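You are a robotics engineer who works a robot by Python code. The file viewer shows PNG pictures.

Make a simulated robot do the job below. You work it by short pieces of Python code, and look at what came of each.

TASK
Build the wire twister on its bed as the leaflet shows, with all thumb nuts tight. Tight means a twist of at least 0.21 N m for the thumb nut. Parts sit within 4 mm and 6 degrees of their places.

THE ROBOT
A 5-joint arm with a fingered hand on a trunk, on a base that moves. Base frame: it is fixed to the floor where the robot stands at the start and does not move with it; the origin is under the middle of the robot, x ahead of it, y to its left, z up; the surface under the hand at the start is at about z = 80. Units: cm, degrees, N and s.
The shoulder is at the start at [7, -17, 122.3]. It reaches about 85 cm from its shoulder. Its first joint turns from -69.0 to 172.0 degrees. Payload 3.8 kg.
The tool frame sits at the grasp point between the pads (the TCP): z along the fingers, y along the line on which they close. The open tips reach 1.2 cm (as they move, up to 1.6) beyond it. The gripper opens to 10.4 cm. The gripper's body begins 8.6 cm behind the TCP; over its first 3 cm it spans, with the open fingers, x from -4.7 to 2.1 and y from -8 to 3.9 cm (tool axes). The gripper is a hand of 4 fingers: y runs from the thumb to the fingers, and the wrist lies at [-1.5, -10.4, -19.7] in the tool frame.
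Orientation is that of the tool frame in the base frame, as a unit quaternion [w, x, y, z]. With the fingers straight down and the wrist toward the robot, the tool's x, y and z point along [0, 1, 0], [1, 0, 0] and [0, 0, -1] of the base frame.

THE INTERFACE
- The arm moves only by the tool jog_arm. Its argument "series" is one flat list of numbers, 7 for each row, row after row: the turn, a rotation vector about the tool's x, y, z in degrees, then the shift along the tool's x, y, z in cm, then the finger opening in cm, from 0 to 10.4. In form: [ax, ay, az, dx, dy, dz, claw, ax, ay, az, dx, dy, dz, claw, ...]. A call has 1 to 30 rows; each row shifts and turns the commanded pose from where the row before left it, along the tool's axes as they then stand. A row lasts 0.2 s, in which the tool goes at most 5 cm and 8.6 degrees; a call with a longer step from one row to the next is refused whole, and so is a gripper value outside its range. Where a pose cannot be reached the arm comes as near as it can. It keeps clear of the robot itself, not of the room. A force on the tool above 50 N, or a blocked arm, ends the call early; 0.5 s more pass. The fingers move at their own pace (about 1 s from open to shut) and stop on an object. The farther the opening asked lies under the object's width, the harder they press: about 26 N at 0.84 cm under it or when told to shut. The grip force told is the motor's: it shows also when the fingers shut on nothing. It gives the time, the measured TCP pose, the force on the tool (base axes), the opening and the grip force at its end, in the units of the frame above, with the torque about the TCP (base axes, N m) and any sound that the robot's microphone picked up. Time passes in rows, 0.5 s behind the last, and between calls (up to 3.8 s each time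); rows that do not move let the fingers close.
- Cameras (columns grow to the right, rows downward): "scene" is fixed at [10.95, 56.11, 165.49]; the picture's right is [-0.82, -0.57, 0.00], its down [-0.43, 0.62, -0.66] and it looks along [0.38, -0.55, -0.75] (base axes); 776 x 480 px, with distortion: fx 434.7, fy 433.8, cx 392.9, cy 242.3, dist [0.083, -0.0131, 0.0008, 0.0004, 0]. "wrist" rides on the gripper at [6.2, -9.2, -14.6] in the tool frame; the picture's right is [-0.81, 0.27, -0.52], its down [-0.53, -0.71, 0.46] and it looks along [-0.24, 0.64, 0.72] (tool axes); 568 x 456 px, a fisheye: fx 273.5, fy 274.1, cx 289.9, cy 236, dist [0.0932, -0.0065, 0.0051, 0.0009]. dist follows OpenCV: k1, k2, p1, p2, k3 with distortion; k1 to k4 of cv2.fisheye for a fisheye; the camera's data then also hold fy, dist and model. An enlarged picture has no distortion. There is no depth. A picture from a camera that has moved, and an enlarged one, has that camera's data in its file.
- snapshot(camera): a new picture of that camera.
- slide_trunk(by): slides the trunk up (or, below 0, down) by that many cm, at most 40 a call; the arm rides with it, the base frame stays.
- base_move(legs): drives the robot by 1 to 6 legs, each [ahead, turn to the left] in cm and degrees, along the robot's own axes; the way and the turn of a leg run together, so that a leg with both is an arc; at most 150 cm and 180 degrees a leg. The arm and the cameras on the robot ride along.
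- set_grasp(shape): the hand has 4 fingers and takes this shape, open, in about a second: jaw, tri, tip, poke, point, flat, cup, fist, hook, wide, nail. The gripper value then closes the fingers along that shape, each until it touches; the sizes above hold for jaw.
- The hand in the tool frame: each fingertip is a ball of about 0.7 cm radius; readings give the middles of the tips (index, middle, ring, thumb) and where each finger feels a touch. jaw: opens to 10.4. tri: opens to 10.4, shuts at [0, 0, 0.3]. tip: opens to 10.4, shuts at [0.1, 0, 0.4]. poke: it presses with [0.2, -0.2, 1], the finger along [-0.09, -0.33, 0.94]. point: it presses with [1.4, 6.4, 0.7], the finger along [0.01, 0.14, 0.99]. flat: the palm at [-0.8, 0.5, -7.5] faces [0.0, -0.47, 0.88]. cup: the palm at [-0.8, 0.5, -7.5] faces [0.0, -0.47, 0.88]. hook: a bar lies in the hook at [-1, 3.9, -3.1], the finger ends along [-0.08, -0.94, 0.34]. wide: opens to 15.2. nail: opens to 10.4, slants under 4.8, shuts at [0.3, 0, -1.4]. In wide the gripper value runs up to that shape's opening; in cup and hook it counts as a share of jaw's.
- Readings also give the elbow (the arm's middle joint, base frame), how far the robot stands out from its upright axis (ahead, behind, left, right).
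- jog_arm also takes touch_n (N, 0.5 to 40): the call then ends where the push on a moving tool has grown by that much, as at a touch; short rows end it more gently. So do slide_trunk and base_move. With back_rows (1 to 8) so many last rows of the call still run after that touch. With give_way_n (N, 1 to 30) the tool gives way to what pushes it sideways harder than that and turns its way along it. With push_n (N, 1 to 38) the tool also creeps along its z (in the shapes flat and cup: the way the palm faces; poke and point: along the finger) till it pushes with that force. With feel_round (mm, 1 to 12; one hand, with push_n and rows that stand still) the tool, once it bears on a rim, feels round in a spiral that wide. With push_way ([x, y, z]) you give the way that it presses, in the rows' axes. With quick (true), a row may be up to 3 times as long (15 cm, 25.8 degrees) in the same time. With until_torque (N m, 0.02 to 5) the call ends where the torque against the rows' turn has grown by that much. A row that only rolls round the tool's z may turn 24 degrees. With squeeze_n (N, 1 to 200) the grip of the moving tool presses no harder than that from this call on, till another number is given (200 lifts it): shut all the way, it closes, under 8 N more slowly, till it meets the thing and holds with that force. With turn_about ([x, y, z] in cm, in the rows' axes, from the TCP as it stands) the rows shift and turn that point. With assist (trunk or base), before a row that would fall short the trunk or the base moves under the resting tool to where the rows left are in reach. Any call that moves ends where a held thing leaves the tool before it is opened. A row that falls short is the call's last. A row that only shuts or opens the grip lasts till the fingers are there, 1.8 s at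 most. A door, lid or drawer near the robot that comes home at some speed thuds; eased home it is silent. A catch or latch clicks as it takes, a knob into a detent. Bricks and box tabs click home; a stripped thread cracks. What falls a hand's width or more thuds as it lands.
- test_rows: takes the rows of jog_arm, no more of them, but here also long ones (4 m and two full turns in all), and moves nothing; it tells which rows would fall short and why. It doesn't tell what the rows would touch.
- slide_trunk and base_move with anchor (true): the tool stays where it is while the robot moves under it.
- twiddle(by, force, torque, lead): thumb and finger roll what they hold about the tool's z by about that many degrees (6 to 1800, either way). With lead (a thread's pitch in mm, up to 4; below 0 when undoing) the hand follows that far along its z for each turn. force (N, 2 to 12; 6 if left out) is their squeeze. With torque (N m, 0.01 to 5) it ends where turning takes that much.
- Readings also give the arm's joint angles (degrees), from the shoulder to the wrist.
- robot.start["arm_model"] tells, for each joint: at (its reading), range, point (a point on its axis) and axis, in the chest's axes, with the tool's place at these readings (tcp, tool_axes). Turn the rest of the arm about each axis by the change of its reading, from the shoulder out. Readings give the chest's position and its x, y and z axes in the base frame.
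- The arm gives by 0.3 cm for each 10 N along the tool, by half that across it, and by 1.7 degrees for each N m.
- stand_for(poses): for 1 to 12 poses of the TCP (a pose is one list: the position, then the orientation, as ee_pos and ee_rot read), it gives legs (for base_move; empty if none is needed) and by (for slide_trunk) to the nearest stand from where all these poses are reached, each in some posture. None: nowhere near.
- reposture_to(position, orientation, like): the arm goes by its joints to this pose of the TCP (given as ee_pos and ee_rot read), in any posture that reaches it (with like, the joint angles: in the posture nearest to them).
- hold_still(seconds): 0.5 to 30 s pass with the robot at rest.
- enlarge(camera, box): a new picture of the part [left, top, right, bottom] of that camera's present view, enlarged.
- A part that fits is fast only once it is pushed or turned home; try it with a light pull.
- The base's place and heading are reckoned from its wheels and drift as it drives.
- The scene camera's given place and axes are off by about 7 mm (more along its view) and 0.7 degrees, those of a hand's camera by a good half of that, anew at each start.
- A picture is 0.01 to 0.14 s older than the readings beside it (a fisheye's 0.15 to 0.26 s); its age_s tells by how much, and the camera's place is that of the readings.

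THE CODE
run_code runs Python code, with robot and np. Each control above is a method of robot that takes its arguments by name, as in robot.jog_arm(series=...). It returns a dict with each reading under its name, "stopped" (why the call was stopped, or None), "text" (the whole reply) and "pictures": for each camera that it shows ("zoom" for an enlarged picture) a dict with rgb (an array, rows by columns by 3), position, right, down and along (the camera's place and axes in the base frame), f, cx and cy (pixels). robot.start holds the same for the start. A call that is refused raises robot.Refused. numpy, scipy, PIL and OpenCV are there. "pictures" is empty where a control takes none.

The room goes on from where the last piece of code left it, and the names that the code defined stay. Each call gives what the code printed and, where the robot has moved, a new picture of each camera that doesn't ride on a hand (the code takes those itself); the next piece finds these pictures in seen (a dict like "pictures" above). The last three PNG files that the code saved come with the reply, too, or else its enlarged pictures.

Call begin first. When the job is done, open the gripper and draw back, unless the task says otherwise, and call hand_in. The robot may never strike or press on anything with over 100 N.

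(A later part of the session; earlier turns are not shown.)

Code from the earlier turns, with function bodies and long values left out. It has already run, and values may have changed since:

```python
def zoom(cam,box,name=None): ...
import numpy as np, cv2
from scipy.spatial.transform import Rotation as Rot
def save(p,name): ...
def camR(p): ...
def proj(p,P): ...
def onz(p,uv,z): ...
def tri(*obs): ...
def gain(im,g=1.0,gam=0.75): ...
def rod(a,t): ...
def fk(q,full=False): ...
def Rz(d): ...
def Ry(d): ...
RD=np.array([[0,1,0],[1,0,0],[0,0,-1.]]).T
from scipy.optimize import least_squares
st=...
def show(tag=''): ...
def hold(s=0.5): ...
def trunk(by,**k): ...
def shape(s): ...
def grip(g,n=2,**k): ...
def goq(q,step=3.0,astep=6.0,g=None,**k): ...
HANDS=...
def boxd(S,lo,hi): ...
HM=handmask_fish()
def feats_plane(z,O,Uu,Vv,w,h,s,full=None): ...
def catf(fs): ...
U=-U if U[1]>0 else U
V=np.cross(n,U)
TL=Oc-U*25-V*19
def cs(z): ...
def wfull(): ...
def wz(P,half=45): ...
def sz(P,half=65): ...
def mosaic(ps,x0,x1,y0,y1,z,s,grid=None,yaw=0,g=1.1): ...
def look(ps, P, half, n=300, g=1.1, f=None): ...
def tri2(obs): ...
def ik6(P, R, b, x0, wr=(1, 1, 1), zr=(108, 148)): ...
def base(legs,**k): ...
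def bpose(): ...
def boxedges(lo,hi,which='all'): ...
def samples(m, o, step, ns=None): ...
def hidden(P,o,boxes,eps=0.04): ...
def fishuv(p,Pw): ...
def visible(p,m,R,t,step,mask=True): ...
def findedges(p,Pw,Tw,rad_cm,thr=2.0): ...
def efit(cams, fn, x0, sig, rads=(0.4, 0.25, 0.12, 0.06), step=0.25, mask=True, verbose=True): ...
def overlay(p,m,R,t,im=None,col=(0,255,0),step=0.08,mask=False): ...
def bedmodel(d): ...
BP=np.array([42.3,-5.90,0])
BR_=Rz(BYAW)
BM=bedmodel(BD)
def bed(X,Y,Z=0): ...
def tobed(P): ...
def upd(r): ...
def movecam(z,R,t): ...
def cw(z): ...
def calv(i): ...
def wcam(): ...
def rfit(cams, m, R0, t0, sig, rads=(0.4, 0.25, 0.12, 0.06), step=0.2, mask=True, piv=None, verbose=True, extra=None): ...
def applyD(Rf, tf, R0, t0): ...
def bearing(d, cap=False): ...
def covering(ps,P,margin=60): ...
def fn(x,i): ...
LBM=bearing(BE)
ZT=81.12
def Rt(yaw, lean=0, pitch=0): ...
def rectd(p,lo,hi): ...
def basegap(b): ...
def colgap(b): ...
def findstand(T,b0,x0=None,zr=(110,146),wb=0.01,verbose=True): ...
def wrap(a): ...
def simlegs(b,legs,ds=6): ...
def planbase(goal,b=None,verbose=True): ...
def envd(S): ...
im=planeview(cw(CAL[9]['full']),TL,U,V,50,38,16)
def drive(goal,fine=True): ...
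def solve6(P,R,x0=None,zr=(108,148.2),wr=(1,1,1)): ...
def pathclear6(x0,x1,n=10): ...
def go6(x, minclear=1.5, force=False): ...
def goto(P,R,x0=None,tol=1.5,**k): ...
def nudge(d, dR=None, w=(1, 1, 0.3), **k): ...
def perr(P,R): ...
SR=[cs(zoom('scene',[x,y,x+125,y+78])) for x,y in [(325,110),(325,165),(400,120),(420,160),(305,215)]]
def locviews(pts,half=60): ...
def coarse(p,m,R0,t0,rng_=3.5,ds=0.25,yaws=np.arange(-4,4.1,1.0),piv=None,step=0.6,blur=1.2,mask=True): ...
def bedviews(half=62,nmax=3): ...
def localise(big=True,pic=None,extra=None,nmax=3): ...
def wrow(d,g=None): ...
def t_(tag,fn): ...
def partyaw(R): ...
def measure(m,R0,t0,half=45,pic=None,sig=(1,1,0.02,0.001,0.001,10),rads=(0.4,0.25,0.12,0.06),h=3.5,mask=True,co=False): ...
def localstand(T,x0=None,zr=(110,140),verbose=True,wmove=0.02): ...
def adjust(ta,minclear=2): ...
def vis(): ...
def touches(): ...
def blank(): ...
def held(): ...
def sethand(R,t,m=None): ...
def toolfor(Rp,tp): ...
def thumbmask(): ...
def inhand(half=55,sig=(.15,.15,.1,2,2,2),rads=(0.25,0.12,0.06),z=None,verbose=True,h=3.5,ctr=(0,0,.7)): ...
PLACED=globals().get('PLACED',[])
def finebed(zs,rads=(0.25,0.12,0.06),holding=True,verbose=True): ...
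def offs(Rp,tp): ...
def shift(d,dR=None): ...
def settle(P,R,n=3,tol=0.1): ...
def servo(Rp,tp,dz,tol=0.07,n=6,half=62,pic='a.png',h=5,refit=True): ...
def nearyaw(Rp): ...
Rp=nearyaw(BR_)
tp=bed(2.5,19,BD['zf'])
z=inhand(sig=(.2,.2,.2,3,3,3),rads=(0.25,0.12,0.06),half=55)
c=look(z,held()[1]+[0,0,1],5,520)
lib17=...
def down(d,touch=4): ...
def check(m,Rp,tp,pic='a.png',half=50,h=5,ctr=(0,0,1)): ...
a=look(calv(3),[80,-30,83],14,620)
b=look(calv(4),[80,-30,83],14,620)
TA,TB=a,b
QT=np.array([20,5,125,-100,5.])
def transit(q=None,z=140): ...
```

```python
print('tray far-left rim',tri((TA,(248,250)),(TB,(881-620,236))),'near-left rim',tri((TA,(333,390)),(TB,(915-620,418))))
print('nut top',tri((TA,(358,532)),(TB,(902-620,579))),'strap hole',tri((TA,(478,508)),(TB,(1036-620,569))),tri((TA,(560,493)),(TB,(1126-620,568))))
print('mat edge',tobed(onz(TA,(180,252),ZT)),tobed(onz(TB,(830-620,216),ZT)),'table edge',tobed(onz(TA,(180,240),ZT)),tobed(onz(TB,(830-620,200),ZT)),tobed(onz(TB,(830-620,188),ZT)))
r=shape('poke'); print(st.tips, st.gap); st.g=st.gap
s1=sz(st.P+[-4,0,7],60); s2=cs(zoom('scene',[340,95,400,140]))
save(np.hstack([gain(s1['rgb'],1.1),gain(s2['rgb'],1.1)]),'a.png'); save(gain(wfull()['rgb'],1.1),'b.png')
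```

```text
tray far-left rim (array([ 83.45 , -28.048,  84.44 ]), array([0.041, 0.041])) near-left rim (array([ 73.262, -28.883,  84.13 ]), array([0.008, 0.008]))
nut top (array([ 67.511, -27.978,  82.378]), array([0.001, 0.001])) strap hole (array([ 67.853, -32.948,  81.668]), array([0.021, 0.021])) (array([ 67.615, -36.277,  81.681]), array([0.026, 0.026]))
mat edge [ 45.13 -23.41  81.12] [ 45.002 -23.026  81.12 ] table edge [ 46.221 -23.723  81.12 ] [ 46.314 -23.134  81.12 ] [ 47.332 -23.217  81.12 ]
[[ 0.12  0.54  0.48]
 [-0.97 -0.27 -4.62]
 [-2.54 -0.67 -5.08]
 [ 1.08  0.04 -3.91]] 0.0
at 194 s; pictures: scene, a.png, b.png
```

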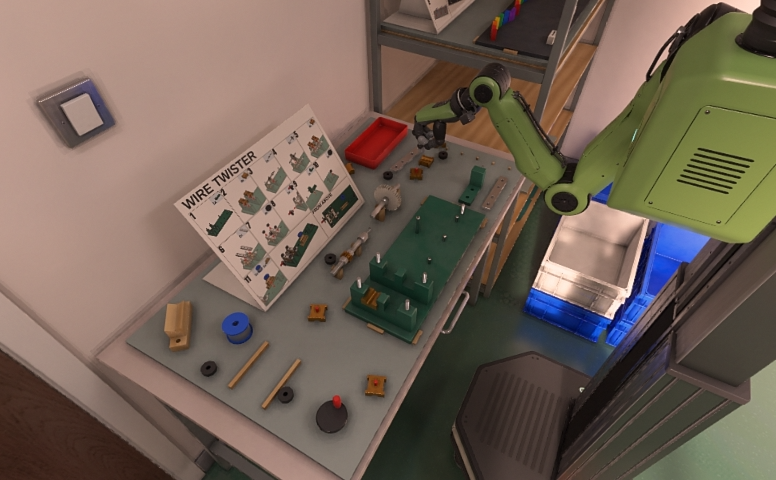

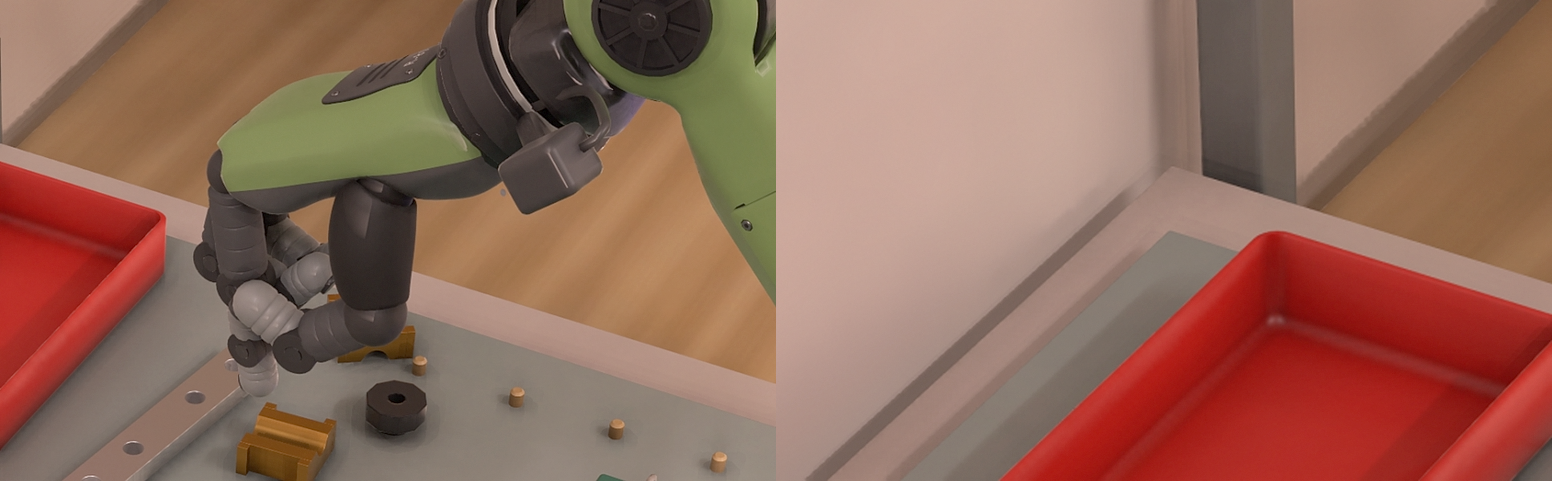

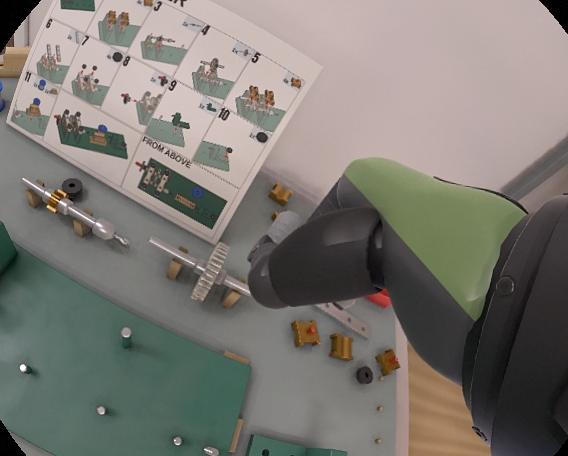

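```python
lib18=r'''
AT=np.array([0.012,0.602,0.798]); AT/=np.linalg.norm(AT)
def Raer(az,e,rho): return Rz(az)@Ry(e-53.0)@RD@rod(AT,np.radians(rho))
COMMON=[[-1.3,0.5,-10,2.6],[0.5,2,-9,1.5],[-3.2,2,-9,1.5],[-1.3,-3,-11.5,3.2],[0,-3.5,-7.5,1.7],[-1.5,-6.5,-14.5,3.8],[-1.5,-10.4,-19.7,4.6],[6.5,-10.0,-15.5,2.1],
 [-1,3,-5.5,1.0],[-1,1.2,-4.2,.85],[-1,-.3,-4.6,.75],[-2.8,3,-5.8,1],[-2.7,1,-4.6,.85],[-2.55,-.7,-5.3,.75]]
def sethands(kind,g=3):
    global HANDS
    if kind=='poke': H=[[0.12,0.54,0.48,.72],[0.2,1.2,-1.2,.85],[0.3,2.4,-3.5,1.0],[0.4,3,-7,1.1],[1.08,0,-3.9,.8],[1.2,-1.5,-2.5,.9],[0.8,-4,-4.3,1.3]]
    else:
        y=g/2+0.75; H=[[0,-y,0.3,.75],[0,-y-1.3,-0.6,.85],[0,-y*0.5-3.2,-3.6,1.3]]
        for x in ((0,) if kind=='tip' else (0.85,-0.9)): H+=[[x,y,0.4,.72],[x,y+0.9,-1.1,.85],[x,y*0.7+2.6,-3.6,1.0],[x,y*0.3+2.8,-7,1.1]]
    HANDS=np.array(H+COMMON,float)
WALLX=47.5
OBST={'tray':((29.0,-48.5,81),(40.0,-25.2,84.3))}
_envd=globals().get('_envd',envd)
def envd(S):
    d=_envd(S); B=S.copy(); B[:,:3]=(S[:,:3]-BP)@BR_
    for k,(lo,hi) in OBST.items(): d[k]=boxd(B,lo,hi)
    return d
def handclear(P,R):
    S=np.c_[HANDS[:,:3]@R.T+P,HANDS[:,3]]; return {k:(round(float(v.min()),1),int(v.argmin())) for k,v in envd(S).items() if v.min()<5}
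'''
open('lib18.py','w').write(lib18); exec(lib18)
print(tobed([83.45,-28.05,0]),tobed([73.26,-28.88,0]))
OBST['gear']=(tuple(tobed([57,-22.5,81])),tuple(tobed([65,-9,90])))
print(OBST)
sethands('poke'); TIP=np.array([0.12,0.54,0.48])
for az,e,rho in [(5,40,35),(5,45,30),(8,45,25),(5,38,45),(0,45,35),(10,40,25)]:
    R=Raer(az,e,rho); print(az,e,rho,'finger',(R@[-0.09,-0.33,0.94]).round(2))
    for c in ([79.53,-23.7,82.9],[85.7,-20.6,82.9],[88.3,-20.6,82.1],[73,-21,82.9]):
        print('    ',c,handclear(np.array(c)-R@TIP,R))
R=Raer(5,42,33)
T=[(np.array(c)-R@TIP,R) for c in ([88.3,-20.6,82.1],[79.53,-23.7,82.9])]
b,Y=findstand(T[:1],[5,-10,5],x0=[45,0,50,-50,30,118],zr=(108,140))
```

```text
[ 39.334 -25.235   0.   ] [ 29.11  -25.282   0.   ]
{'tray': ((29.0, -48.5, 81), (40.0, -25.2, 84.3)), 'gear': ((np.float64(13.38622492757989), np.float64(-17.676509332677618), np.float64(81.0)), (np.float64(22.396111557626064), np.float64(-4.828476685080741), np.float64(90.0)))}
5 40 35 finger [-0.09  0.4  -0.91]
     [79.53, -23.7, 82.9] {'table': (1.0, 0), 'tray': (1.1, 19), 'gear': (4.5, 12)}
     [85.7, -20.6, 82.9] {'table': (1.0, 0), 'wall': (3.8, 2), 'leaf': (1.3, 14), 'tray': (2.7, 19)}
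     [88.3, -20.6, 82.1] {'table': (0.2, 0), 'wall': (1.2, 2), 'leaf': (0.4, 14), 'tray': (3.1, 20)}
     [73, -21, 82.9] {'table': (1.0, 0), 'leaf': (4.3, 6), 'tray': (2.8, 18), 'gear': (-0.3, 11)}
5 45 30 finger [-0.18  0.32 -0.93]
     [79.53, -23.7, 82.9] {'table': (1.0, 0), 'tray': (1.6, 19)}
     [85.7, -20.6, 82.9] {'table': (1.0, 0), 'wall': (3.3, 3), 'leaf': (0.5, 14), 'tray': (3.1, 19)}
     [88.3, -20.6, 82.1] {'table': (0.2, 0), 'wall': (0.7, 3), 'leaf': (0.0, 14), 'tray': (3.6, 20)}
     [73, -21, 82.9] {'table': (1.0, 0), 'leaf': (4.3, 6), 'tray': (3.3, 18), 'gear': (0.2, 11)}
8 45 25 finger [-0.21  0.24 -0.95]
     [79.53, -23.7, 82.9] {'table': (1.0, 0), 'tray': (1.8, 19)}
     [85.7, -20.6, 82.9] {'table': (1.0, 0), 'wall': (3.0, 3), 'leaf': (0.9, 14), 'tray': (3.4, 19)}
     [88.3, -20.6, 82.1] {'table': (0.2, 0), 'wall': (0.4, 3), 'leaf': (0.2, 14), 'tray': (3.8, 20)}
     [73, -21, 82.9] {'table': (1.0, 0), 'leaf': (4.5, 5), 'tray': (3.7, 19), 'gear': (0.4, 11)}
5 38 45 finger [-0.02  0.53 -0.85]
     [79.53, -23.7, 82.9] {'table': (1.0, 0), 'tray': (0.4, 19), 'gear': (4.1, 12)}
     [85.7, -20.6, 82.9] {'table': (1.0, 0), 'wall': (4.1, 2), 'leaf': (2.0, 14), 'tray': (1.7, 18), 'gear': (4.8, 13)}
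     [88.3, -20.6, 82.1] {'table': (0.2, 0), 'wall': (1.5, 2), 'leaf': (1.3, 14), 'tray': (2.5, 19)}
     [73, -21, 82.9] {'table': (1.0, 0), 'leaf': (4.3, 6), 'tray': (2.0, 18), 'gear': (-0.4, 11)}
0 45 35 finger [-0.13  0.4  -0.91]
     [79.53, -23.7, 82.9] {'table': (1.0, 0), 'tray': (1.3, 19), 'gear': (4.7, 12)}
     [85.7, -20.6, 82.9] {'table': (1.0, 0), 'wall': (3.6, 2), 'leaf': (-0.2, 14), 'tray': (2.9, 18)}
     [88.3, -20.6, 82.1] {'table': (0.2, 0), 'wall': (1.0, 2), 'leaf': (-0.3, 14), 'tray': (3.3, 19)}
     [73, -21, 82.9] {'table': (1.0, 0), 'leaf': (3.8, 6), 'tray': (2.9, 18), 'gear': (0.0, 11)}
10 40 25 finger [-0.14  0.25 -0.96]
     [79.53, -23.7, 82.9] {'table': (1.0, 0), 'tray': (1.7, 19)}
     [85.7, -20.6, 82.9] {'table': (1.0, 0), 'wall': (3.5, 2), 'leaf': (1.9, 14), 'tray': (3.2, 19)}
     [88.3, -20.6, 82.1] {'table': (0.2, 0), 'wall': (0.9, 2), 'leaf': (0.8, 14), 'tray': (3.5, 20)}
     [73, -21, 82.9] {'table': (1.0, 0), 'leaf': (4.6, 5), 'tray': (3.6, 19), 'gear': (0.0, 11)}
stand [  9.124 -15.319   8.565] gap -0.0
   [ 46.   3.  52. -50.  35. 119.] err 0.00
at 194 s; pictures: none, as the robot has not moved
```

```python
OBST['gear']=(tuple(tobed([57.5,-17,81]).round(1)),tuple(tobed([65,-14,90]).round(1))); OBST['gear']=((14,-12.5,81),(22.5,-9.5,90))
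RP=Raer(10,42,35)
T=[(np.array(c)-RP@TIP,RP) for c in ([86.5,-20.6,82.9],)]
b,Y=findstand(T,[5,-15,8],x0=[45,0,50,-50,30,118],zr=(108,140))
transit(); drive(b); goq([12,0,122,-90,5]); trunk(-6); localise(); show()
```

```text
stand [  9.514 -20.394   9.799] gap -0.0
   [ 42.  -0.  58. -52.  35. 121.] err 0.00
legs [[-28.0, 0.0], [0.0, -16.2], [40.1, 0.0], [0.0, 20.8]] clear 5
base at [  9.761 -20.53   10.206] goal [  9.514 -20.394   9.799]
coarse (0.99, 0.0, array([-0.25,  0.5 ])) fit n=0/0 med=9.000 in=0.00 dx [0. 0. 0. 0. 0. 0.]
base [ 10.043 -20.396   9.485] Dz 0.01
 P [ 63.922 -26.666 100.912] yaw 5.3 tilt 7.8 q [ 12.   -0.1 122.3 -90.2   5.1] zc 134.0 F [-0.3  0.1  0.6] gap 0.0 gf 0.0
at 206 s; pictures: scene
```

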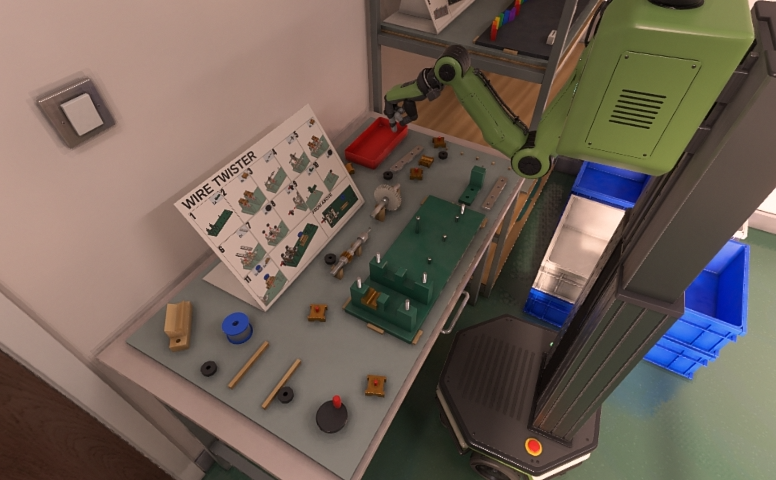

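```python
REF=catf([feats_plane(z,TL,U,V,50,38,25,calv(i)[-1]) for i in (9,8,2) for z in calv(i)[:-1]]); print(len(REF['uv']))
lib19=r'''
def leafloc(half=70,nmax=2):
    c=wcam(); g=np.array([TL+U*u+V*v for u in np.arange(6,46,2.) for v in np.arange(9,33,2.)]); q=proj(c,g)
    ok=(q[:,0]>5)&(q[:,0]<560)&(q[:,1]>5)&(q[:,1]<450)&(np.hypot(q[:,0]-290,q[:,1]-236)<260); ok[ok]&=HM[q[ok,1].astype(int),q[ok,0].astype(int)]==0
    q=q[ok]; g=g[ok]; zs=[]
    for i in range(nmax):
        if len(q)<8: break
        M=np.abs(q[:,None]-q[None]).max(2)<half*0.95; j=M.sum(1).argmax(); zs.append(wz(g[j],half)); q=q[~M[j]]; g=g[~M[j]]
    F=catf([feats_plane(z,TL,U,V,50,38,25,c) for z in zs])
    from scipy.spatial.distance import cdist
    D=cdist(F['des'],REF['des']); D[cdist(F['uv'],REF['uv'])>6]=1e4; j=D.argmin(1); i=np.where(D.min(1)<170)[0]; j=j[i]
    Hh,inl=cv2.findHomography(F['uv'][i],REF['uv'][j],cv2.RANSAC,0.08); inl=inl.ravel()>0; i=i[inl]; j=j[inl]
    z=zs[0]; d=F['c'][i]@camR(z); o=z['position']; P=REF['P'][j]
    def f(x):
        v=(P-o-x[:3])@Rz(x[3]); v/=np.linalg.norm(v,axis=1)[:,None]; return np.r_[((v-d)/0.001).ravel(),x[2]/0.01]
    s=least_squares(f,np.zeros(4),loss='soft_l1'); x=s.x
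    dR=Rz(x[3]); dt=o+x[:3]-dR@o; st.DR=dR@st.DR; st.Dt=dR@st.Dt+dt; upd(st.r)
    print('leaf n',len(i),'dx',x,'med %.2f'%np.median(np.abs(s.fun)),'base',bpose())
'''
open('lib19.py','w').write(lib19); exec(lib19)
leafloc()
R,t=L3; c=t+[0,0,1.8]
x,e=solve6(c-RP@TIP,RP,x0=Y[0],wr=(.3,.3,.3)); print(x,e)
go6(x+[0,0,0,0,0,7]); show(); leafloc()
z=wz(t,80); im=overlay(look(z,t,7,500),LBM,*L3); save(overlay(look(z,t,7,500),LBM,*L4,im=im),'a.png')
```

```text
11378
leaf n 975 dx [-0.289  0.364 -0.065  0.394] med 0.51 base [  9.738 -20.328   9.879]
[ 25.197   1.425  74.45  -52.033  35.419 127.265] [-0.002  0.012 -0.    -1.057 -0.194 -1.111]
 P [ 79.016 -23.682  90.307] yaw -18.2 tilt 24.7 q [ 25.6   1.3  74.1 -52.2  35.3] zc 134.2 F [-0.4 -0.2 -0.3] gap 0.0 gf 0.1 
Traceback (most recent call last):
  File "code46", line 26, in <module>
    go6(x+[0,0,0,0,0,7]); show(); leafloc()
                                  ~~~~~~~^^
TypeError: 'NoneType' object is not subscriptable
at 209 s; pictures: scene, 402_zoom.png, 403_zoom.png
```

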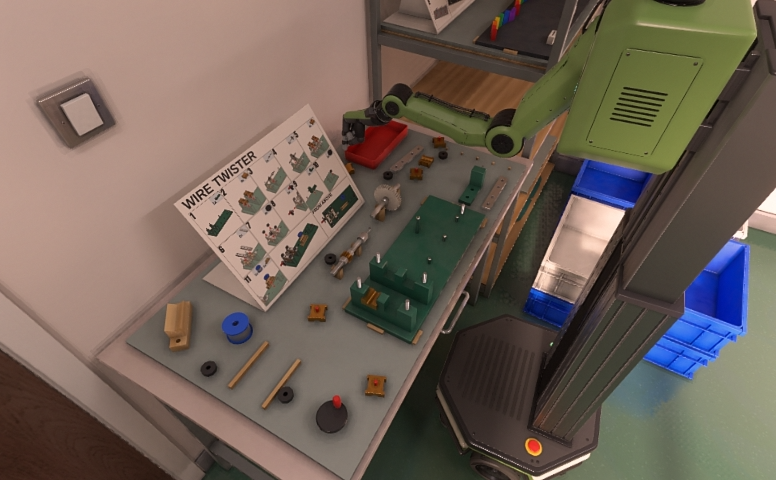

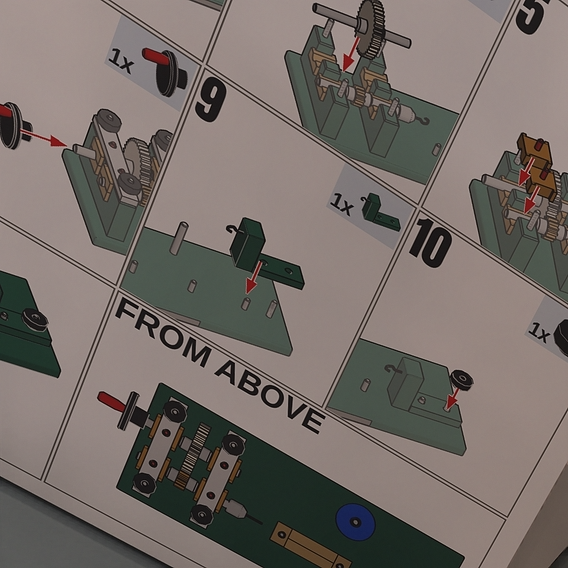

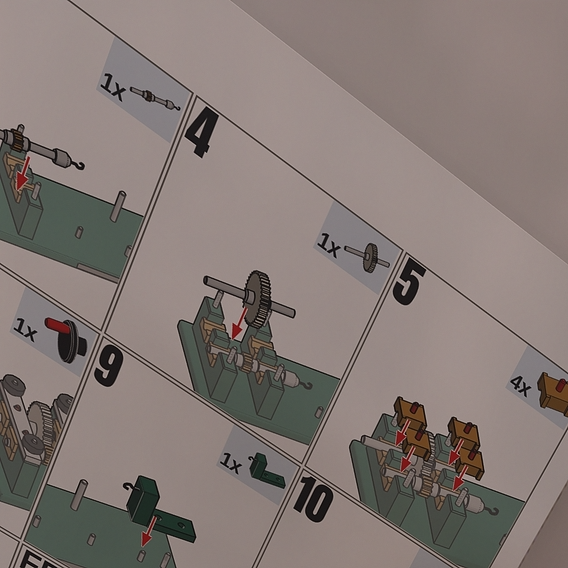

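```python
t=L3[1]; z=wz(t,80); c=look(z,t+[2,0,0],7,500); im=overlay(c,LBM,*L3); im=overlay(c,LBM,*L4,im=im)
def tipP(): return st.P+st.R@TIP
d=t+[0,0,1.8]-tipP(); nudge([d[0],d[1],0]); trunk(d[2]+1.5); d=t+[0,0,1.8]-tipP(); nudge([d[0],d[1],0]); print(tipP())
trunk(-2,touch_n=3); show(); print(tipP(),st.tips[0])
s1=sz(t+[0,0,3],35); save(np.hstack([im,np.pad(gain(s1['rgb'],1.1),((0,500-s1['rgb'].shape[0]),(0,0),(0,0)))]),'a.png')
```

```text
[ 79.552 -23.889  84.444]
 P [ 78.924 -24.031  83.127] yaw -18.1 tilt 24.4 q [ 25.4   1.6  74.3 -52.2  35.3] zc 127.2 F [0.6 1.2 0.6] gap 0.0 gf 0.0 touch: [[-0.3, -0.05, 0.46], -, -, -] | stopped: the force on the tool changed by as much as was asked; the commanded pose is now the measured one
[ 79.561 -23.919  82.784] [0.22 0.01 0.27]
at 213 s; pictures: scene, a.png
```

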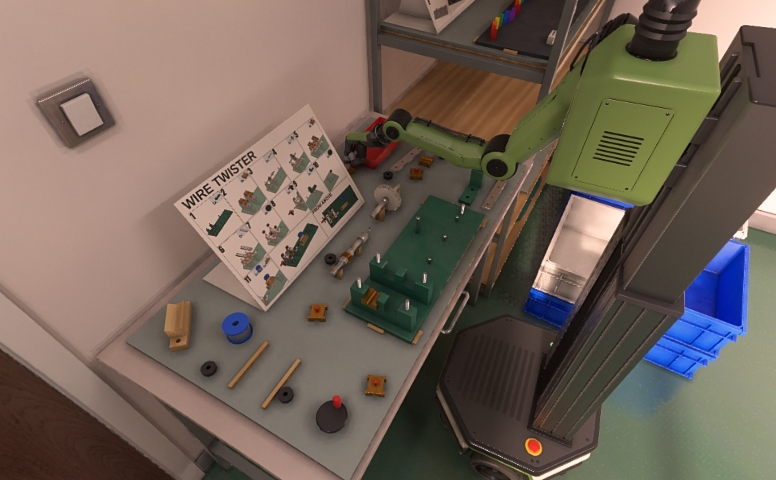

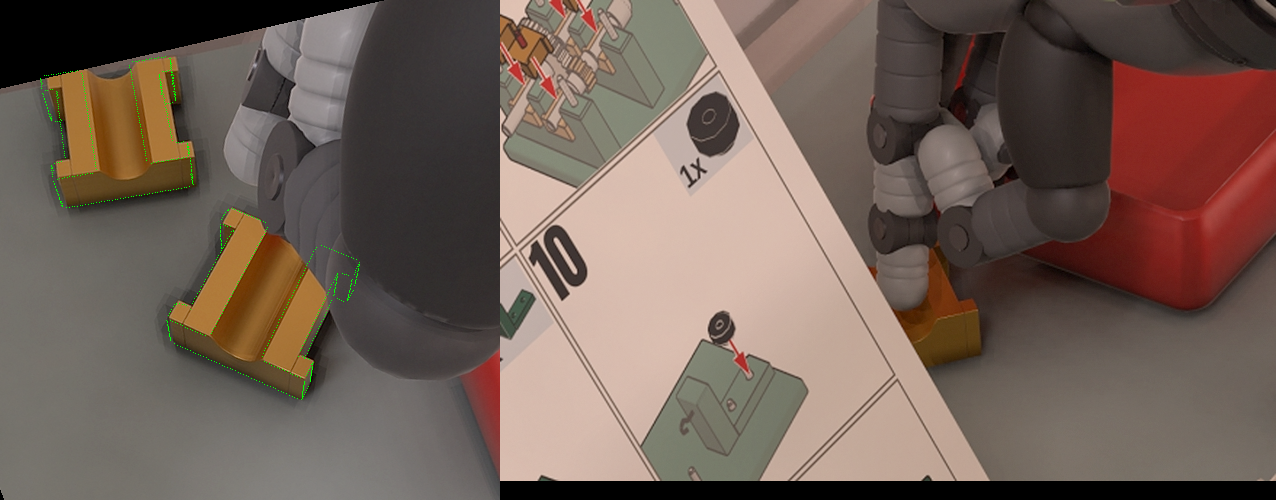

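```python
def tipP(): return st.P+st.R@st.tips[0]
nudge([0,0,-0.3]); hold(); show(); print(tipP())
nudge([-2.5,0.2,0],w=(.3,.3,.1),step=0.5); hold(); show(); print(tipP())
s1=sz(t+[0,0,3],35); save(gain(s1['rgb'],1.1),'a.png')
```

```text
P [ 79.083 -24.082  83.207] yaw -18.2 tilt 24.5 q [ 25.6   1.6  73.8 -51.7  35.2] zc 127.2 F [-0.6  0.1  3.6] gap 0.0 gf 0.0 touch: [[-0.32, -0.17, 0.39], -, [-3.11, 2.06, -2.83], -]
[ 79.204 -23.795  83.051]
 P [ 76.544 -23.975  83.207] yaw -17.7 tilt 24.7 q [ 21.1   1.2  80.9 -54.3  34.7] zc 127.2 F [ 1.2 -0.6  4.8] gap 0.0 gf 0.1 touch: [[-0.21, -0.15, 0.48], -, [-3.29, 2.33, -2.71], -]
[ 76.749 -23.72   83.025]
at 216 s; pictures: scene, a.png
```

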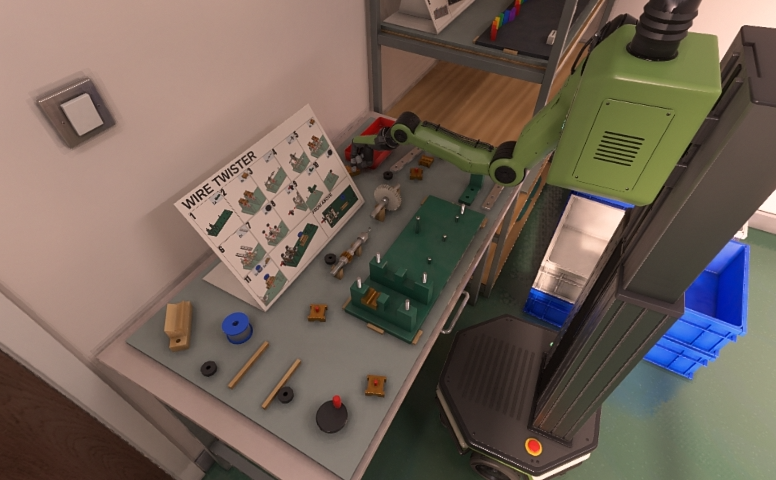

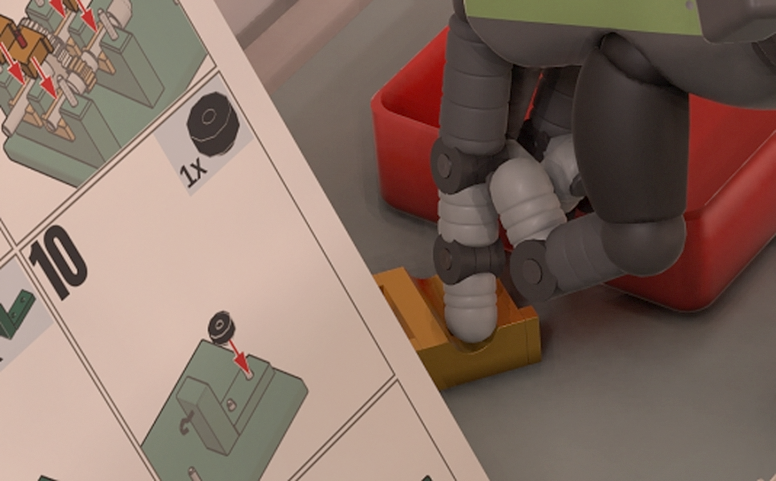

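```python
trunk(6); hold(); show()
COMMON[8:14]=[[-1,2.4,-3.6,.95],[-1,0.9,-3.6,.85],[-1,-.3,-4.6,.75],[-2.8,2.4,-3.6,.95],[-2.7,0.9,-3.9,.85],[-2.55,-.7,-5.3,.75]]; COMMON.append([-2.9,3,-6.5,1.1]); sethands('poke'); TIP=np.array([0.22,0.01,0.27])
nudge([1.5,2,0],w=(.3,.3,.1))
R,t=L3; z=wz(t,80)
R,t,info=coarse(z,LBM,R,t+[-1.2,0,0],rng_=1.5,ds=0.12,yaws=np.arange(-30,30.1,4),step=0.25,blur=2,mask=False)
L3=rfit([z],LBM,R,t,(1,1,0.01,0.001,0.001,10),mask=False); print(info,L3[1],partyaw(L3[0]))
c=look(z,t+[1,0,0],7,500); im=overlay(c,LBM,*L3)
s1=sz([78,-36,83],50); s0=look(SR,[78,-36,83],14,500); s1=look(s1,[78,-36,83],14,500)
save(np.hstack([im,(s0['rgb']//2+s1['rgb']//2)]),'a.png')
```

```text
P [ 76.325 -23.833  88.907] yaw -17.7 tilt 24.6 q [ 20.9   1.1  80.7 -54.1  34.9] zc 133.3 F [-0.1 -0.   0.2] gap 0.0 gf 0.0 
fit n=62/183 med=0.009 in=0.25 dx [ 0.028 -0.065  0.     0.     0.    -1.652]
(0.24, 6.0, array([-0.78, -0.66])) [ 77.579 -24.428  81.104] -31.888549830879583
at 218 s; pictures: scene, a.png
```

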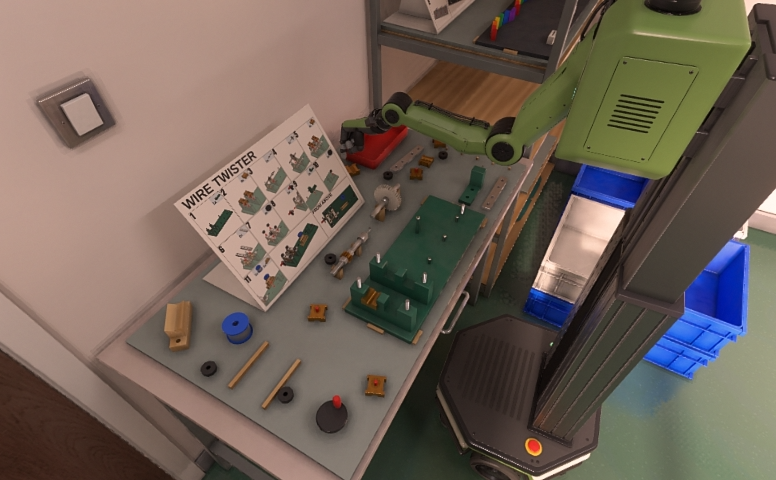

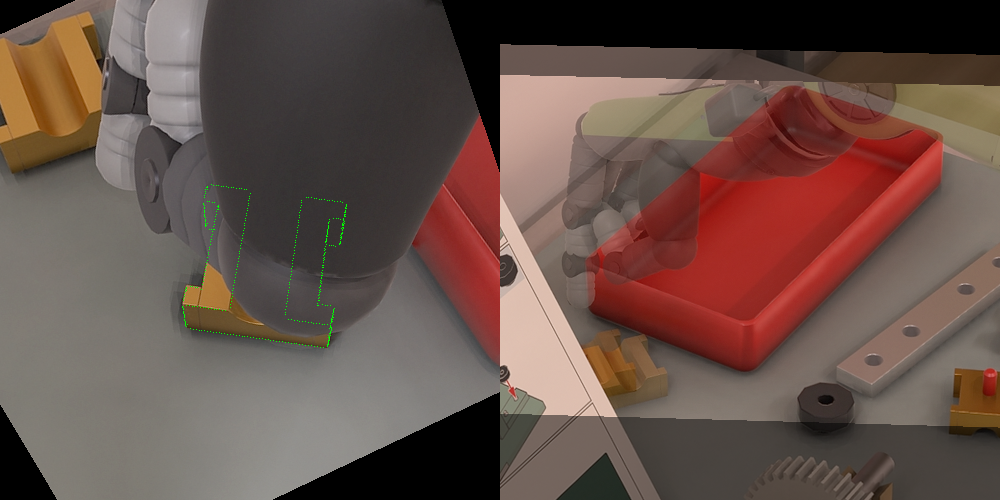

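```python
def drag(c0,c1,Rr,x0=None,press=0.25):
    x,e=solve6(np.array(c0)-Rr@TIP,Rr,x0=x0 if x0 is not None else np.r_[st.q,127],wr=(.3,.3,.3)); print(x,e)
    p,R=fk(x[:5]); R=st.CR@R
    for c in (c0,c1): print('clear',handclear(np.array(c)-R@TIP,R))
    go6(x+[0,0,0,0,0,4],minclear=0.5)
    d=c0-tipP(); nudge([d[0],d[1],0],w=(.3,.3,.1)); trunk(d[2]+1.2); d=c0-tipP(); nudge([d[0],d[1],0],w=(.3,.3,.1))
    r=trunk(-1.8,touch_n=3); show('touch'); print(tipP())
    if not r['stopped']: return
    nudge([0,0,-press],w=(.3,.3,.1)); hold(); show('press')
    n=int(np.linalg.norm(np.array(c1)-c0)/2.5)+1
    for i in range(n):
        d=(np.array(c1)-tipP())/(n-i); d[2]=np.clip((st.F[2]-4)*0.04,-0.15,0.2); nudge(d,w=(.3,.3,.1),step=0.5); hold(); show('drag')
    trunk(6)
R,t=L3; g=R[:,1]*np.sign(R[0,1])
drag(t+[0,0,1.85]+g*0.3,np.array([70.8,-21.7,82.95]),Raer(5,47,8))
s1=sz([71,-22,82],35); save(gain(s1['rgb'],1.1),'a.png')
```

```text
[ 29.913   1.263  83.533 -70.683  11.952 120.896] [ 0.003 -0.019  0.     1.586  0.273  1.347]
clear {'table': (0.9, 0), 'tray': (1.4, 18)}
clear {'table': (0.9, 0), 'tray': (3.4, 18), 'gear': (3.8, 6)}
touch P [ 77.728 -24.903  83.247] yaw -0.5 tilt 9.4 q [ 29.7   1.3  83.6 -70.2  12.3] zc 121.1 F [-0.7 -0.7  0.9] gap 0.0 gf 0.2 touch: [[0.17, 0.37, 0.94], -, -, -] | stopped: the force on the tool changed by as much as was asked; the commanded pose is now the measured one
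[ 78.031 -24.661  82.944]
press P [ 77.809 -24.793  83.267] yaw -0.4 tilt 9.2 q [ 29.5   1.3  83.5 -69.8  12.3] zc 121.1 F [ 0.6 -1.2  4.6] gap 0.0 gf 0.0 touch: [[0.35, 0.31, 0.93], -, -, -]
drag P [ 76.113 -24.102  83.237] yaw 0.4 tilt 9.5 q [ 27.1   0.4  87.7 -71.5  11.6] zc 121.1 F [ 0.7 -0.8  3.8] gap 0.0 gf 0.0 touch: [[0.19, 0.22, 0.98], -, -, -]
drag P [ 74.248 -23.369  83.107] yaw 1.8 tilt 9.4 q [ 24.4  -0.7  92.1 -73.3  10.4] zc 121.1 F [ 0.7 -0.5  3.5] gap 0.0 gf 0.1 touch: [[0.11, -0.34, 0.64], -, -, -]
drag P [ 72.732 -22.789  83.207] yaw 2.9 tilt 9.9 q [ 22.   -1.6  95.8 -74.3   9.3] zc 121.1 F [ 1.  -1.3  4.6] gap 0.0 gf 0.1 touch: [[0.16, 0.16, 0.99], -, -, -]
drag P [ 70.488 -21.873  82.847] yaw 4.9 tilt 9.6 q [ 19.1  -3.2  99.9 -76.2   7.1] zc 121.1 F [ 0.4 -0.2  0.8] gap 0.0 gf 0.0 touch: [[0.12, -1.12, 0.28], -, -, -]
at 234 s; pictures: scene, a.png
```

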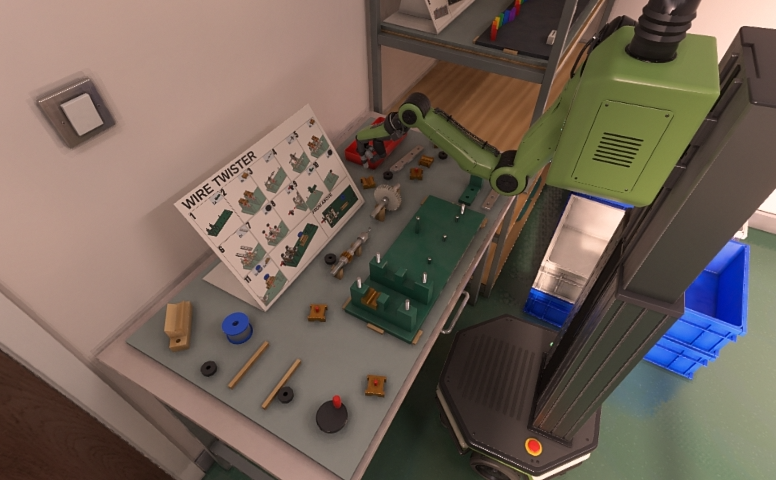

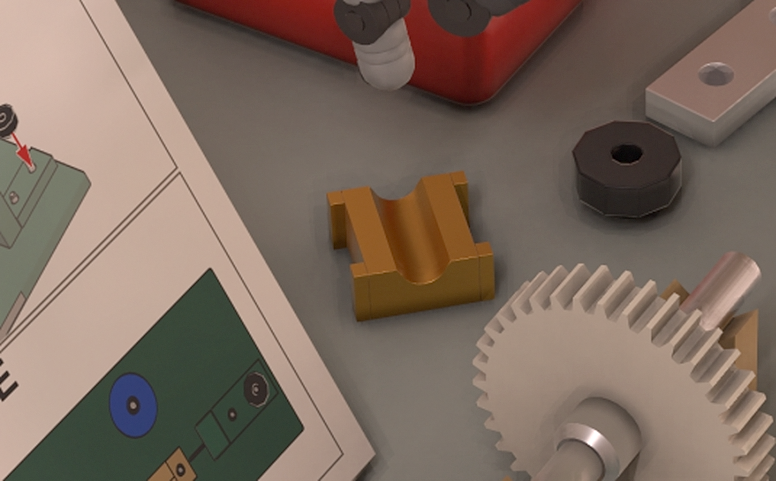

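```python
R,t=L4
drag(np.array([86.4,-20.6,82.95]),np.array([78.0,-20.0,82.95]),Raer(10,42,35),x0=[42,0,58,-52,35,121])
nudge([0,-3,0],w=(.3,.3,.1))
z=wz([77,-21,82],95); save(mosaic([z],68,90,-30,-12,82.67,25,grid=2),'a.png')
```

```text
[ 42.255   0.01   56.952 -51.587  34.91  120.999] [-0.     0.002  0.    -0.16  -0.028 -0.168]
clear {'table': (0.8, 0), 'wall': (2.3, 2), 'leaf': (1.6, 14), 'tray': (2.7, 19)}
clear {'table': (0.8, 0), 'leaf': (4.5, 6), 'tray': (2.7, 18)}
touch P [ 86.234 -21.081  83.097] yaw -17.7 tilt 25.6 q [ 42.1   0.2  57.1 -51.5  35.2] zc 121.0 F [-0.5  0.4  1.8] gap 0.0 gf 0.2 touch: [[-0.3, 0.11, 0.98], -, -, -] | stopped: the force on the tool changed by as much as was asked; the commanded pose is now the measured one
[ 86.322 -20.784  82.932]
press P [ 86.264 -21.071  83.107] yaw -17.7 tilt 25.7 q [ 42.1   0.2  56.8 -51.1  35.2] zc 120.9 F [-0.   0.6  4. ] gap 0.0 gf 0.1 touch: [[-0.31, 0.12, 1.01], -, -, -]
drag P [ 84.115 -20.876  82.897] yaw -17.1 tilt 25.8 q [ 37.4  -0.3  65.1 -54.5  34.8] zc 120.9 F [-0.8 -0.4  2.4] gap 0.0 gf 0.0 touch: [[0.27, -0.41, 0.57], -, -, -]
drag P [ 82.276 -20.794  82.807] yaw -16.8 tilt 25.7 q [ 33.8  -0.7  71.3 -57.3  34.3] zc 121.0 F [ 0.1  0.1 -0. ] gap 0.0 gf 0.0 
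drag P [ 80.168 -20.499  82.667] yaw -16.1 tilt 25.8 q [ 30.1  -1.3  77.5 -59.8  33.8] zc 121.0 F [0.2 0.  0. ] gap 0.0 gf 0.0 
drag P [ 77.849 -20.384  82.497] yaw -15.4 tilt 25.9 q [ 26.1  -1.9  83.9 -62.1  33.2] zc 121.0 F [-0.   0.2 -0.1] gap 0.0 gf 0.1
at 251 s; pictures: scene, a.png
```

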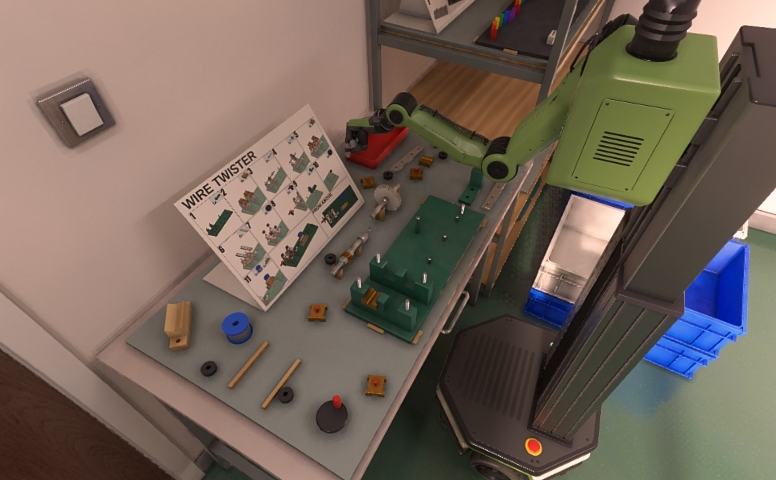

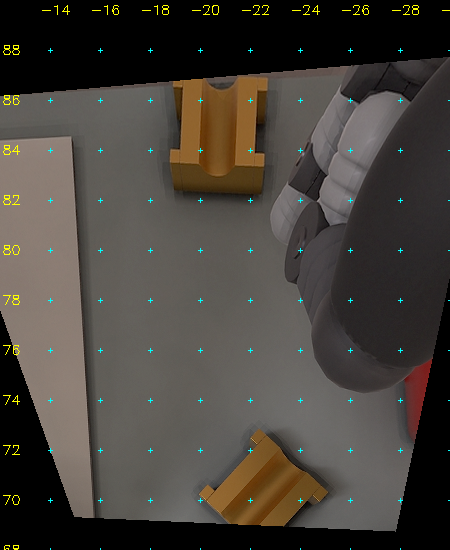

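```python
Rr=Raer(10,38,38); c0=np.array([88.15,-20.7,82.05])
x,e=solve6(c0-Rr@TIP,Rr,x0=[42,0,58,-52,35,119],wr=(.3,.3,.3)); print(x,e)
p,R=fk(x[:5]); R=st.CR@R
for c in (c0,c0+[0,0,3],c0+[-4,0,0],c0+[-8,0,0]): print('clear',handclear(np.array(c)-R@TIP,R))
go6(x+[0,0,0,0,0,4],minclear=0.5); show()
d=c0-tipP(); nudge([d[0],d[1],0],w=(.3,.3,.1)); trunk(d[2]+1.8,touch_n=3); d=c0-tipP(); nudge([d[0],d[1],0],w=(.3,.3,.1))
r=trunk(c0[2]-tipP()[2],touch_n=2.5); show(); print(tipP())
z=wz(c0-[1,0,0],60); save(look(z,c0-[1,0,0],4,400),'a.png')
```

```text
[ 43.355   0.376  53.798 -45.579  37.934 119.408] [-0.001  0.005 -0.    -0.381 -0.066 -0.464]
clear {'table': (-0.0, 0), 'wall': (0.8, 2), 'leaf': (1.8, 14), 'tray': (2.6, 20)}
clear {'table': (3.0, 0), 'wall': (0.8, 2), 'leaf': (2.0, 14), 'tray': (4.3, 19)}
clear {'table': (-0.0, 0), 'wall': (4.8, 2), 'leaf': (2.8, 14), 'tray': (1.4, 18)}
clear {'table': (-0.0, 0), 'tray': (1.6, 18)}
 P [ 88.333 -21.265  86.167] yaw -20.0 tilt 29.3 q [ 44.1   0.6  52.1 -44.6  37.7] zc 123.7 F [0.7 0.1 0.2] gap 0.0 gf 0.0 
 P [ 87.914 -21.092  82.337] yaw -19.8 tilt 29.3 q [ 43.1   0.5  54.  -45.6  37.7] zc 119.6 F [-0.6  0.3 -0.5] gap 0.0 gf 0.1 
[ 88.157 -20.724  82.229]
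at 259 s; pictures: scene, a.png
```

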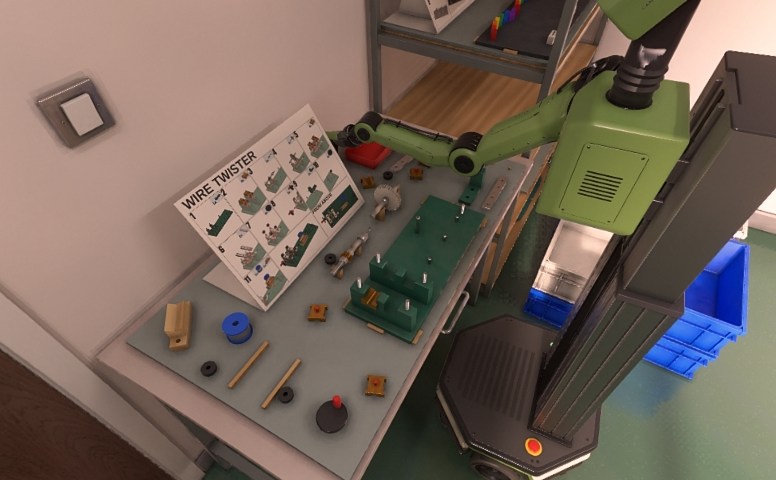

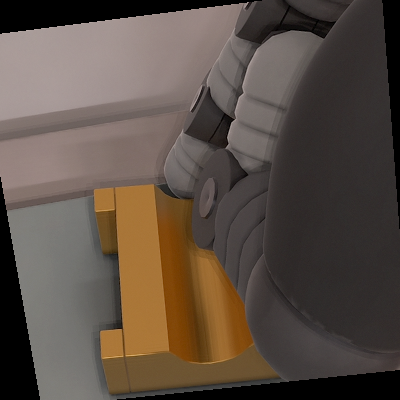

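```python
for c in ([86,-20.6],[84,-20.4],[82,-20.1],[80.2,-19.8]):
    d=np.r_[c,82.12]-tipP(); nudge(d,w=(.3,.3,.1),step=0.5); show()
nudge([0.6,0,0],w=(.3,.3,.1)); trunk(9); nudge([-4,-4,0],w=(.3,.3,.1))
z=wz([74,-21,82],75); save(mosaic([z],66,84,-30,-12,82.67,25,grid=2),'a.png')
```

```text
P [ 85.795 -20.958  82.127] yaw -19.5 tilt 29.6 q [ 38.3   0.   62.7 -49.3  37.6] zc 119.6 F [ 0.6 -0.5  1.5] gap 0.0 gf 0.0 touch: [[-0.28, 0.13, 0.9], -, -, -]
 P [ 83.806 -20.754  82.317] yaw -19.0 tilt 29.6 q [ 34.5  -0.4  69.7 -52.5  37.2] zc 119.6 F [ 0.8 -0.9 -0.7] gap 0.0 gf 0.0 touch: [[0.19, -0.72, 0.27], -, -, -]
 P [ 81.889 -20.401  82.287] yaw -18.2 tilt 29.6 q [ 31.4  -1.   75.2 -54.9  36.4] zc 119.6 F [ 0.6 -0.8  0.9] gap 0.0 gf 0.0 touch: [[0.16, -0.57, 0.21], -, -, -]
 P [ 80.291 -20.05   82.327] yaw -17.6 tilt 29.6 q [ 28.4  -1.6  80.2 -56.9  35.8] zc 119.6 F [ 0.1  0.3 -0.6] gap 0.0 gf 0.1 touch: [[0.18, -0.36, 0.25], -, -, -]
at 268 s; pictures: scene, a.png
```

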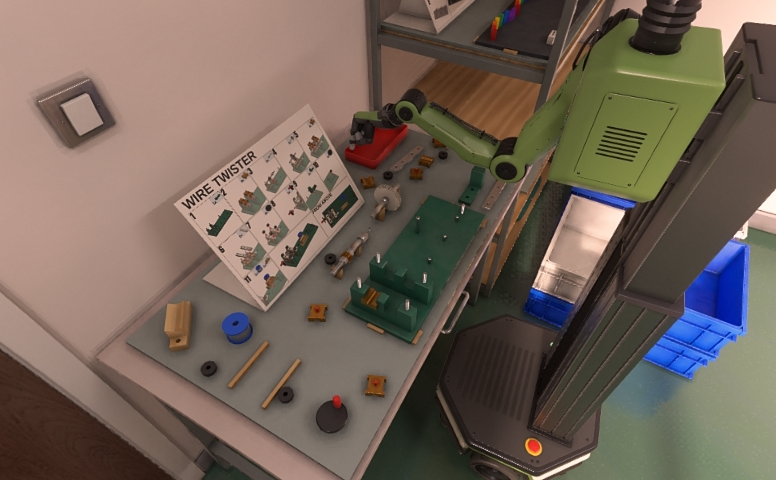

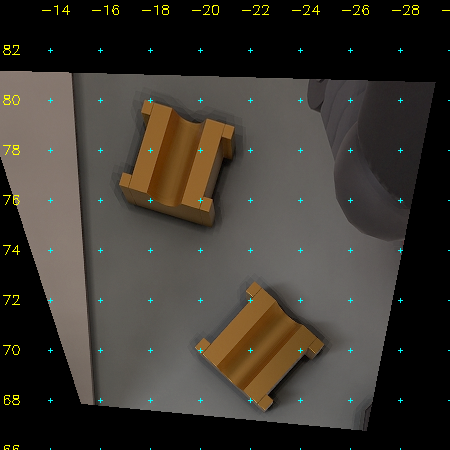

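```python
L3=rfit([z],LBM,Rz(-44-90),np.array([70.1,-22.4,ZT]),(1,1,0.01,0.001,0.001,10),mask=False); L4=rfit([z],LBM,Rz(-16-90),np.array([77.7,-19.1,ZT]),(1,1,0.01,0.001,0.001,10),mask=False)
print(L3[1],partyaw(L3[0]),L4[1],partyaw(L4[0]))
lib20=r'''
def sethands(kind,g=3):
    global HANDS
    body=COMMON[:8]; mid=COMMON[8:11]; ring=COMMON[11:]
    if kind=='poke': H=[[0.22,0.0,0.27,.72],[0.2,1.0,-1.2,.85],[0.3,2.2,-3.3,1.0],[0.4,3,-7,1.1],[1.08,0,-3.9,.8],[1.2,-1.5,-2.5,.9],[0.8,-4,-4.3,1.3]]+body+mid+ring
    else:
        y=g/2+0.75; H=[[0,-y,0.3,.75],[0,-y-1.2,-0.6,.85],[0,-y*0.5-3.2,-3.6,1.3]]
        for x in {'tip':(0,),'tri':(0.85,-0.9),'jaw':(0.6,-1.1,-2.8)}[kind]: H+=[[x,y,0.4 if x>-2 else 0,.72],[x,y+0.8,-1.1,.85],[x,y*0.7+2.2,-3.4,1.0],[x,y*0.3+2.8,-7,1.1]]
        H+=body+{'tip':mid+ring,'tri':ring,'jaw':[]}[kind]
    HANDS=np.array(H,float)
def useshape(s,g):
    if st.r['shape']!=s: shape(s)
    grip(g,2); sethands(s,g)
def anyloc():
    # a pose from which the bed is seen, then localise
    localise()
def standfor(T,b0=None,x0=None,**k):
    best=None
    for xx in ([x0] if x0 is not None else [[15,10,100,-85,20,125],[15,35,80,-85,70,130]]):
        b,Y=findstand(T,bpose() if b0 is None else b0,x0=xx,verbose=False,**k)
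        e=max(np.linalg.norm(Rz(b[2])@fk(y[:5])[0]+[b[0],b[1],y[5]]-P)+np.degrees(Rot.from_matrix(Rz(b[2])@fk(y[:5])[1]@R.T).magnitude()) for y,(P,R) in zip(Y,T))
        c=e*10+np.linalg.norm(b-(bpose() if b0 is None else np.array(b0)))*0.02
        if best is None or c<best[0]: best=(c,b,Y,e)
    c,b,Y,e=best; print('stand',b.round(1),'gap %.1f'%basegap(b).min(),Y.round(0).tolist(),'err %.2f'%e); return b,Y
def hover(P,R,h=7,x0=None,wr=(1,1,1),maxerr=0.7):
    # make the pose reachable (small base moves if need be), and stop h above it
    x,e=solve6(np.array(P,float),R,x0=x0,zr=(106,148.2-h))
    if np.linalg.norm(e)>maxerr or x[3]<-109 or x[2]<25:
        ta,Y,ee=localstand([(P,R)],x0=x if x0 is None else x0,zr=(110,146-h)); adjust(ta)
        x,e=solve6(np.array(P,float),R,x0=Y[0],zr=(106,148.2-h))
    if np.linalg.norm(e)>2.5: raise RuntimeError('no ik %s %s'%(x,e))
    go6(x+[0,0,0,0,0,h]); return x
def toolyaw(R,near): 
    y=partyaw(R); return near+((y-near+90)%180-90)
def descend(P,R,h=1.8):
    x,e=solve6(P+[0,0,st.P[2]-P[2]],R)
    if np.linalg.norm(e)<1.5 and abs(x[5]-st.C[2])<6 and np.linalg.norm(perr(P,R)[1])>1.2: go6(x)
    settle(np.r_[P[:2],st.P[2]],R,n=1); trunk(P[2]+h-st.P[2],touch_n=3) if st.P[2]-P[2]-h<3 else trunk(P[2]+h-st.P[2])
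    settle(np.r_[P[:2],st.P[2]],R,n=3,tol=0.12)
    r=trunk(P[2]-st.P[2],touch_n=3)
    if r['stopped']: print('touched at',st.P[2]-P[2])
    print('grasp err',*perr(P,R))
def close(m,R,t,g,sq,lift=3,**k):
    grip(g,1,squeeze_n=sq); grip(g,2); sethand(R,t,m); show('closed'); trunk(lift); hold(); print('F',st.F,'tips',st.tips[[0,1,2,3]].tolist())
'''
open('lib20.py','w').write(lib20); exec(lib20)
transit([15,0,122,-90,5],136); useshape('jaw',5.2); print(st.tips)
R,t=L3; Rg=Rt(toolyaw(R,-45)); Pg=t+[0,0,1.3]+Rg@[0.2,0,0]; print(handclear(Pg,Rg))
b,Y=standfor([(Pg,Rg)]); blank()
```

```text
fit n=172/189 med=0.017 in=0.33 dx [ 0.112  0.022 -0.002 -0.    -0.     1.783]
fit n=175/177 med=0.015 in=0.49 dx [ 0.11   0.054 -0.002 -0.     0.    -1.023]
[ 70.212 -22.378  81.118] -42.21683311426497 [ 77.81  -19.046  81.118] -17.022954287878562
[[ 0.62  3.32  0.42]
 [-1.09  3.33  0.33]
 [-2.67  3.47 -0.01]
 [ 0.   -3.41  0.3 ]]
{'table': (0.1, 3), 'leaf': (3.0, 2), 'tray': (1.5, 13), 'gear': (1.2, 2)}
stand [ 8.1 -1.6 24.6] gap -0.0 [[9.0, 34.0, 96.0, -90.0, 66.0, 125.0]] err 0.00
at 275 s; pictures: scene, z.png
```

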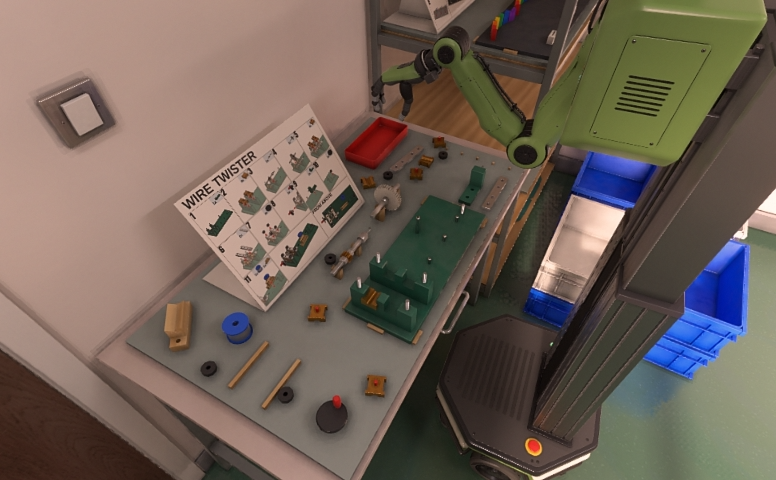

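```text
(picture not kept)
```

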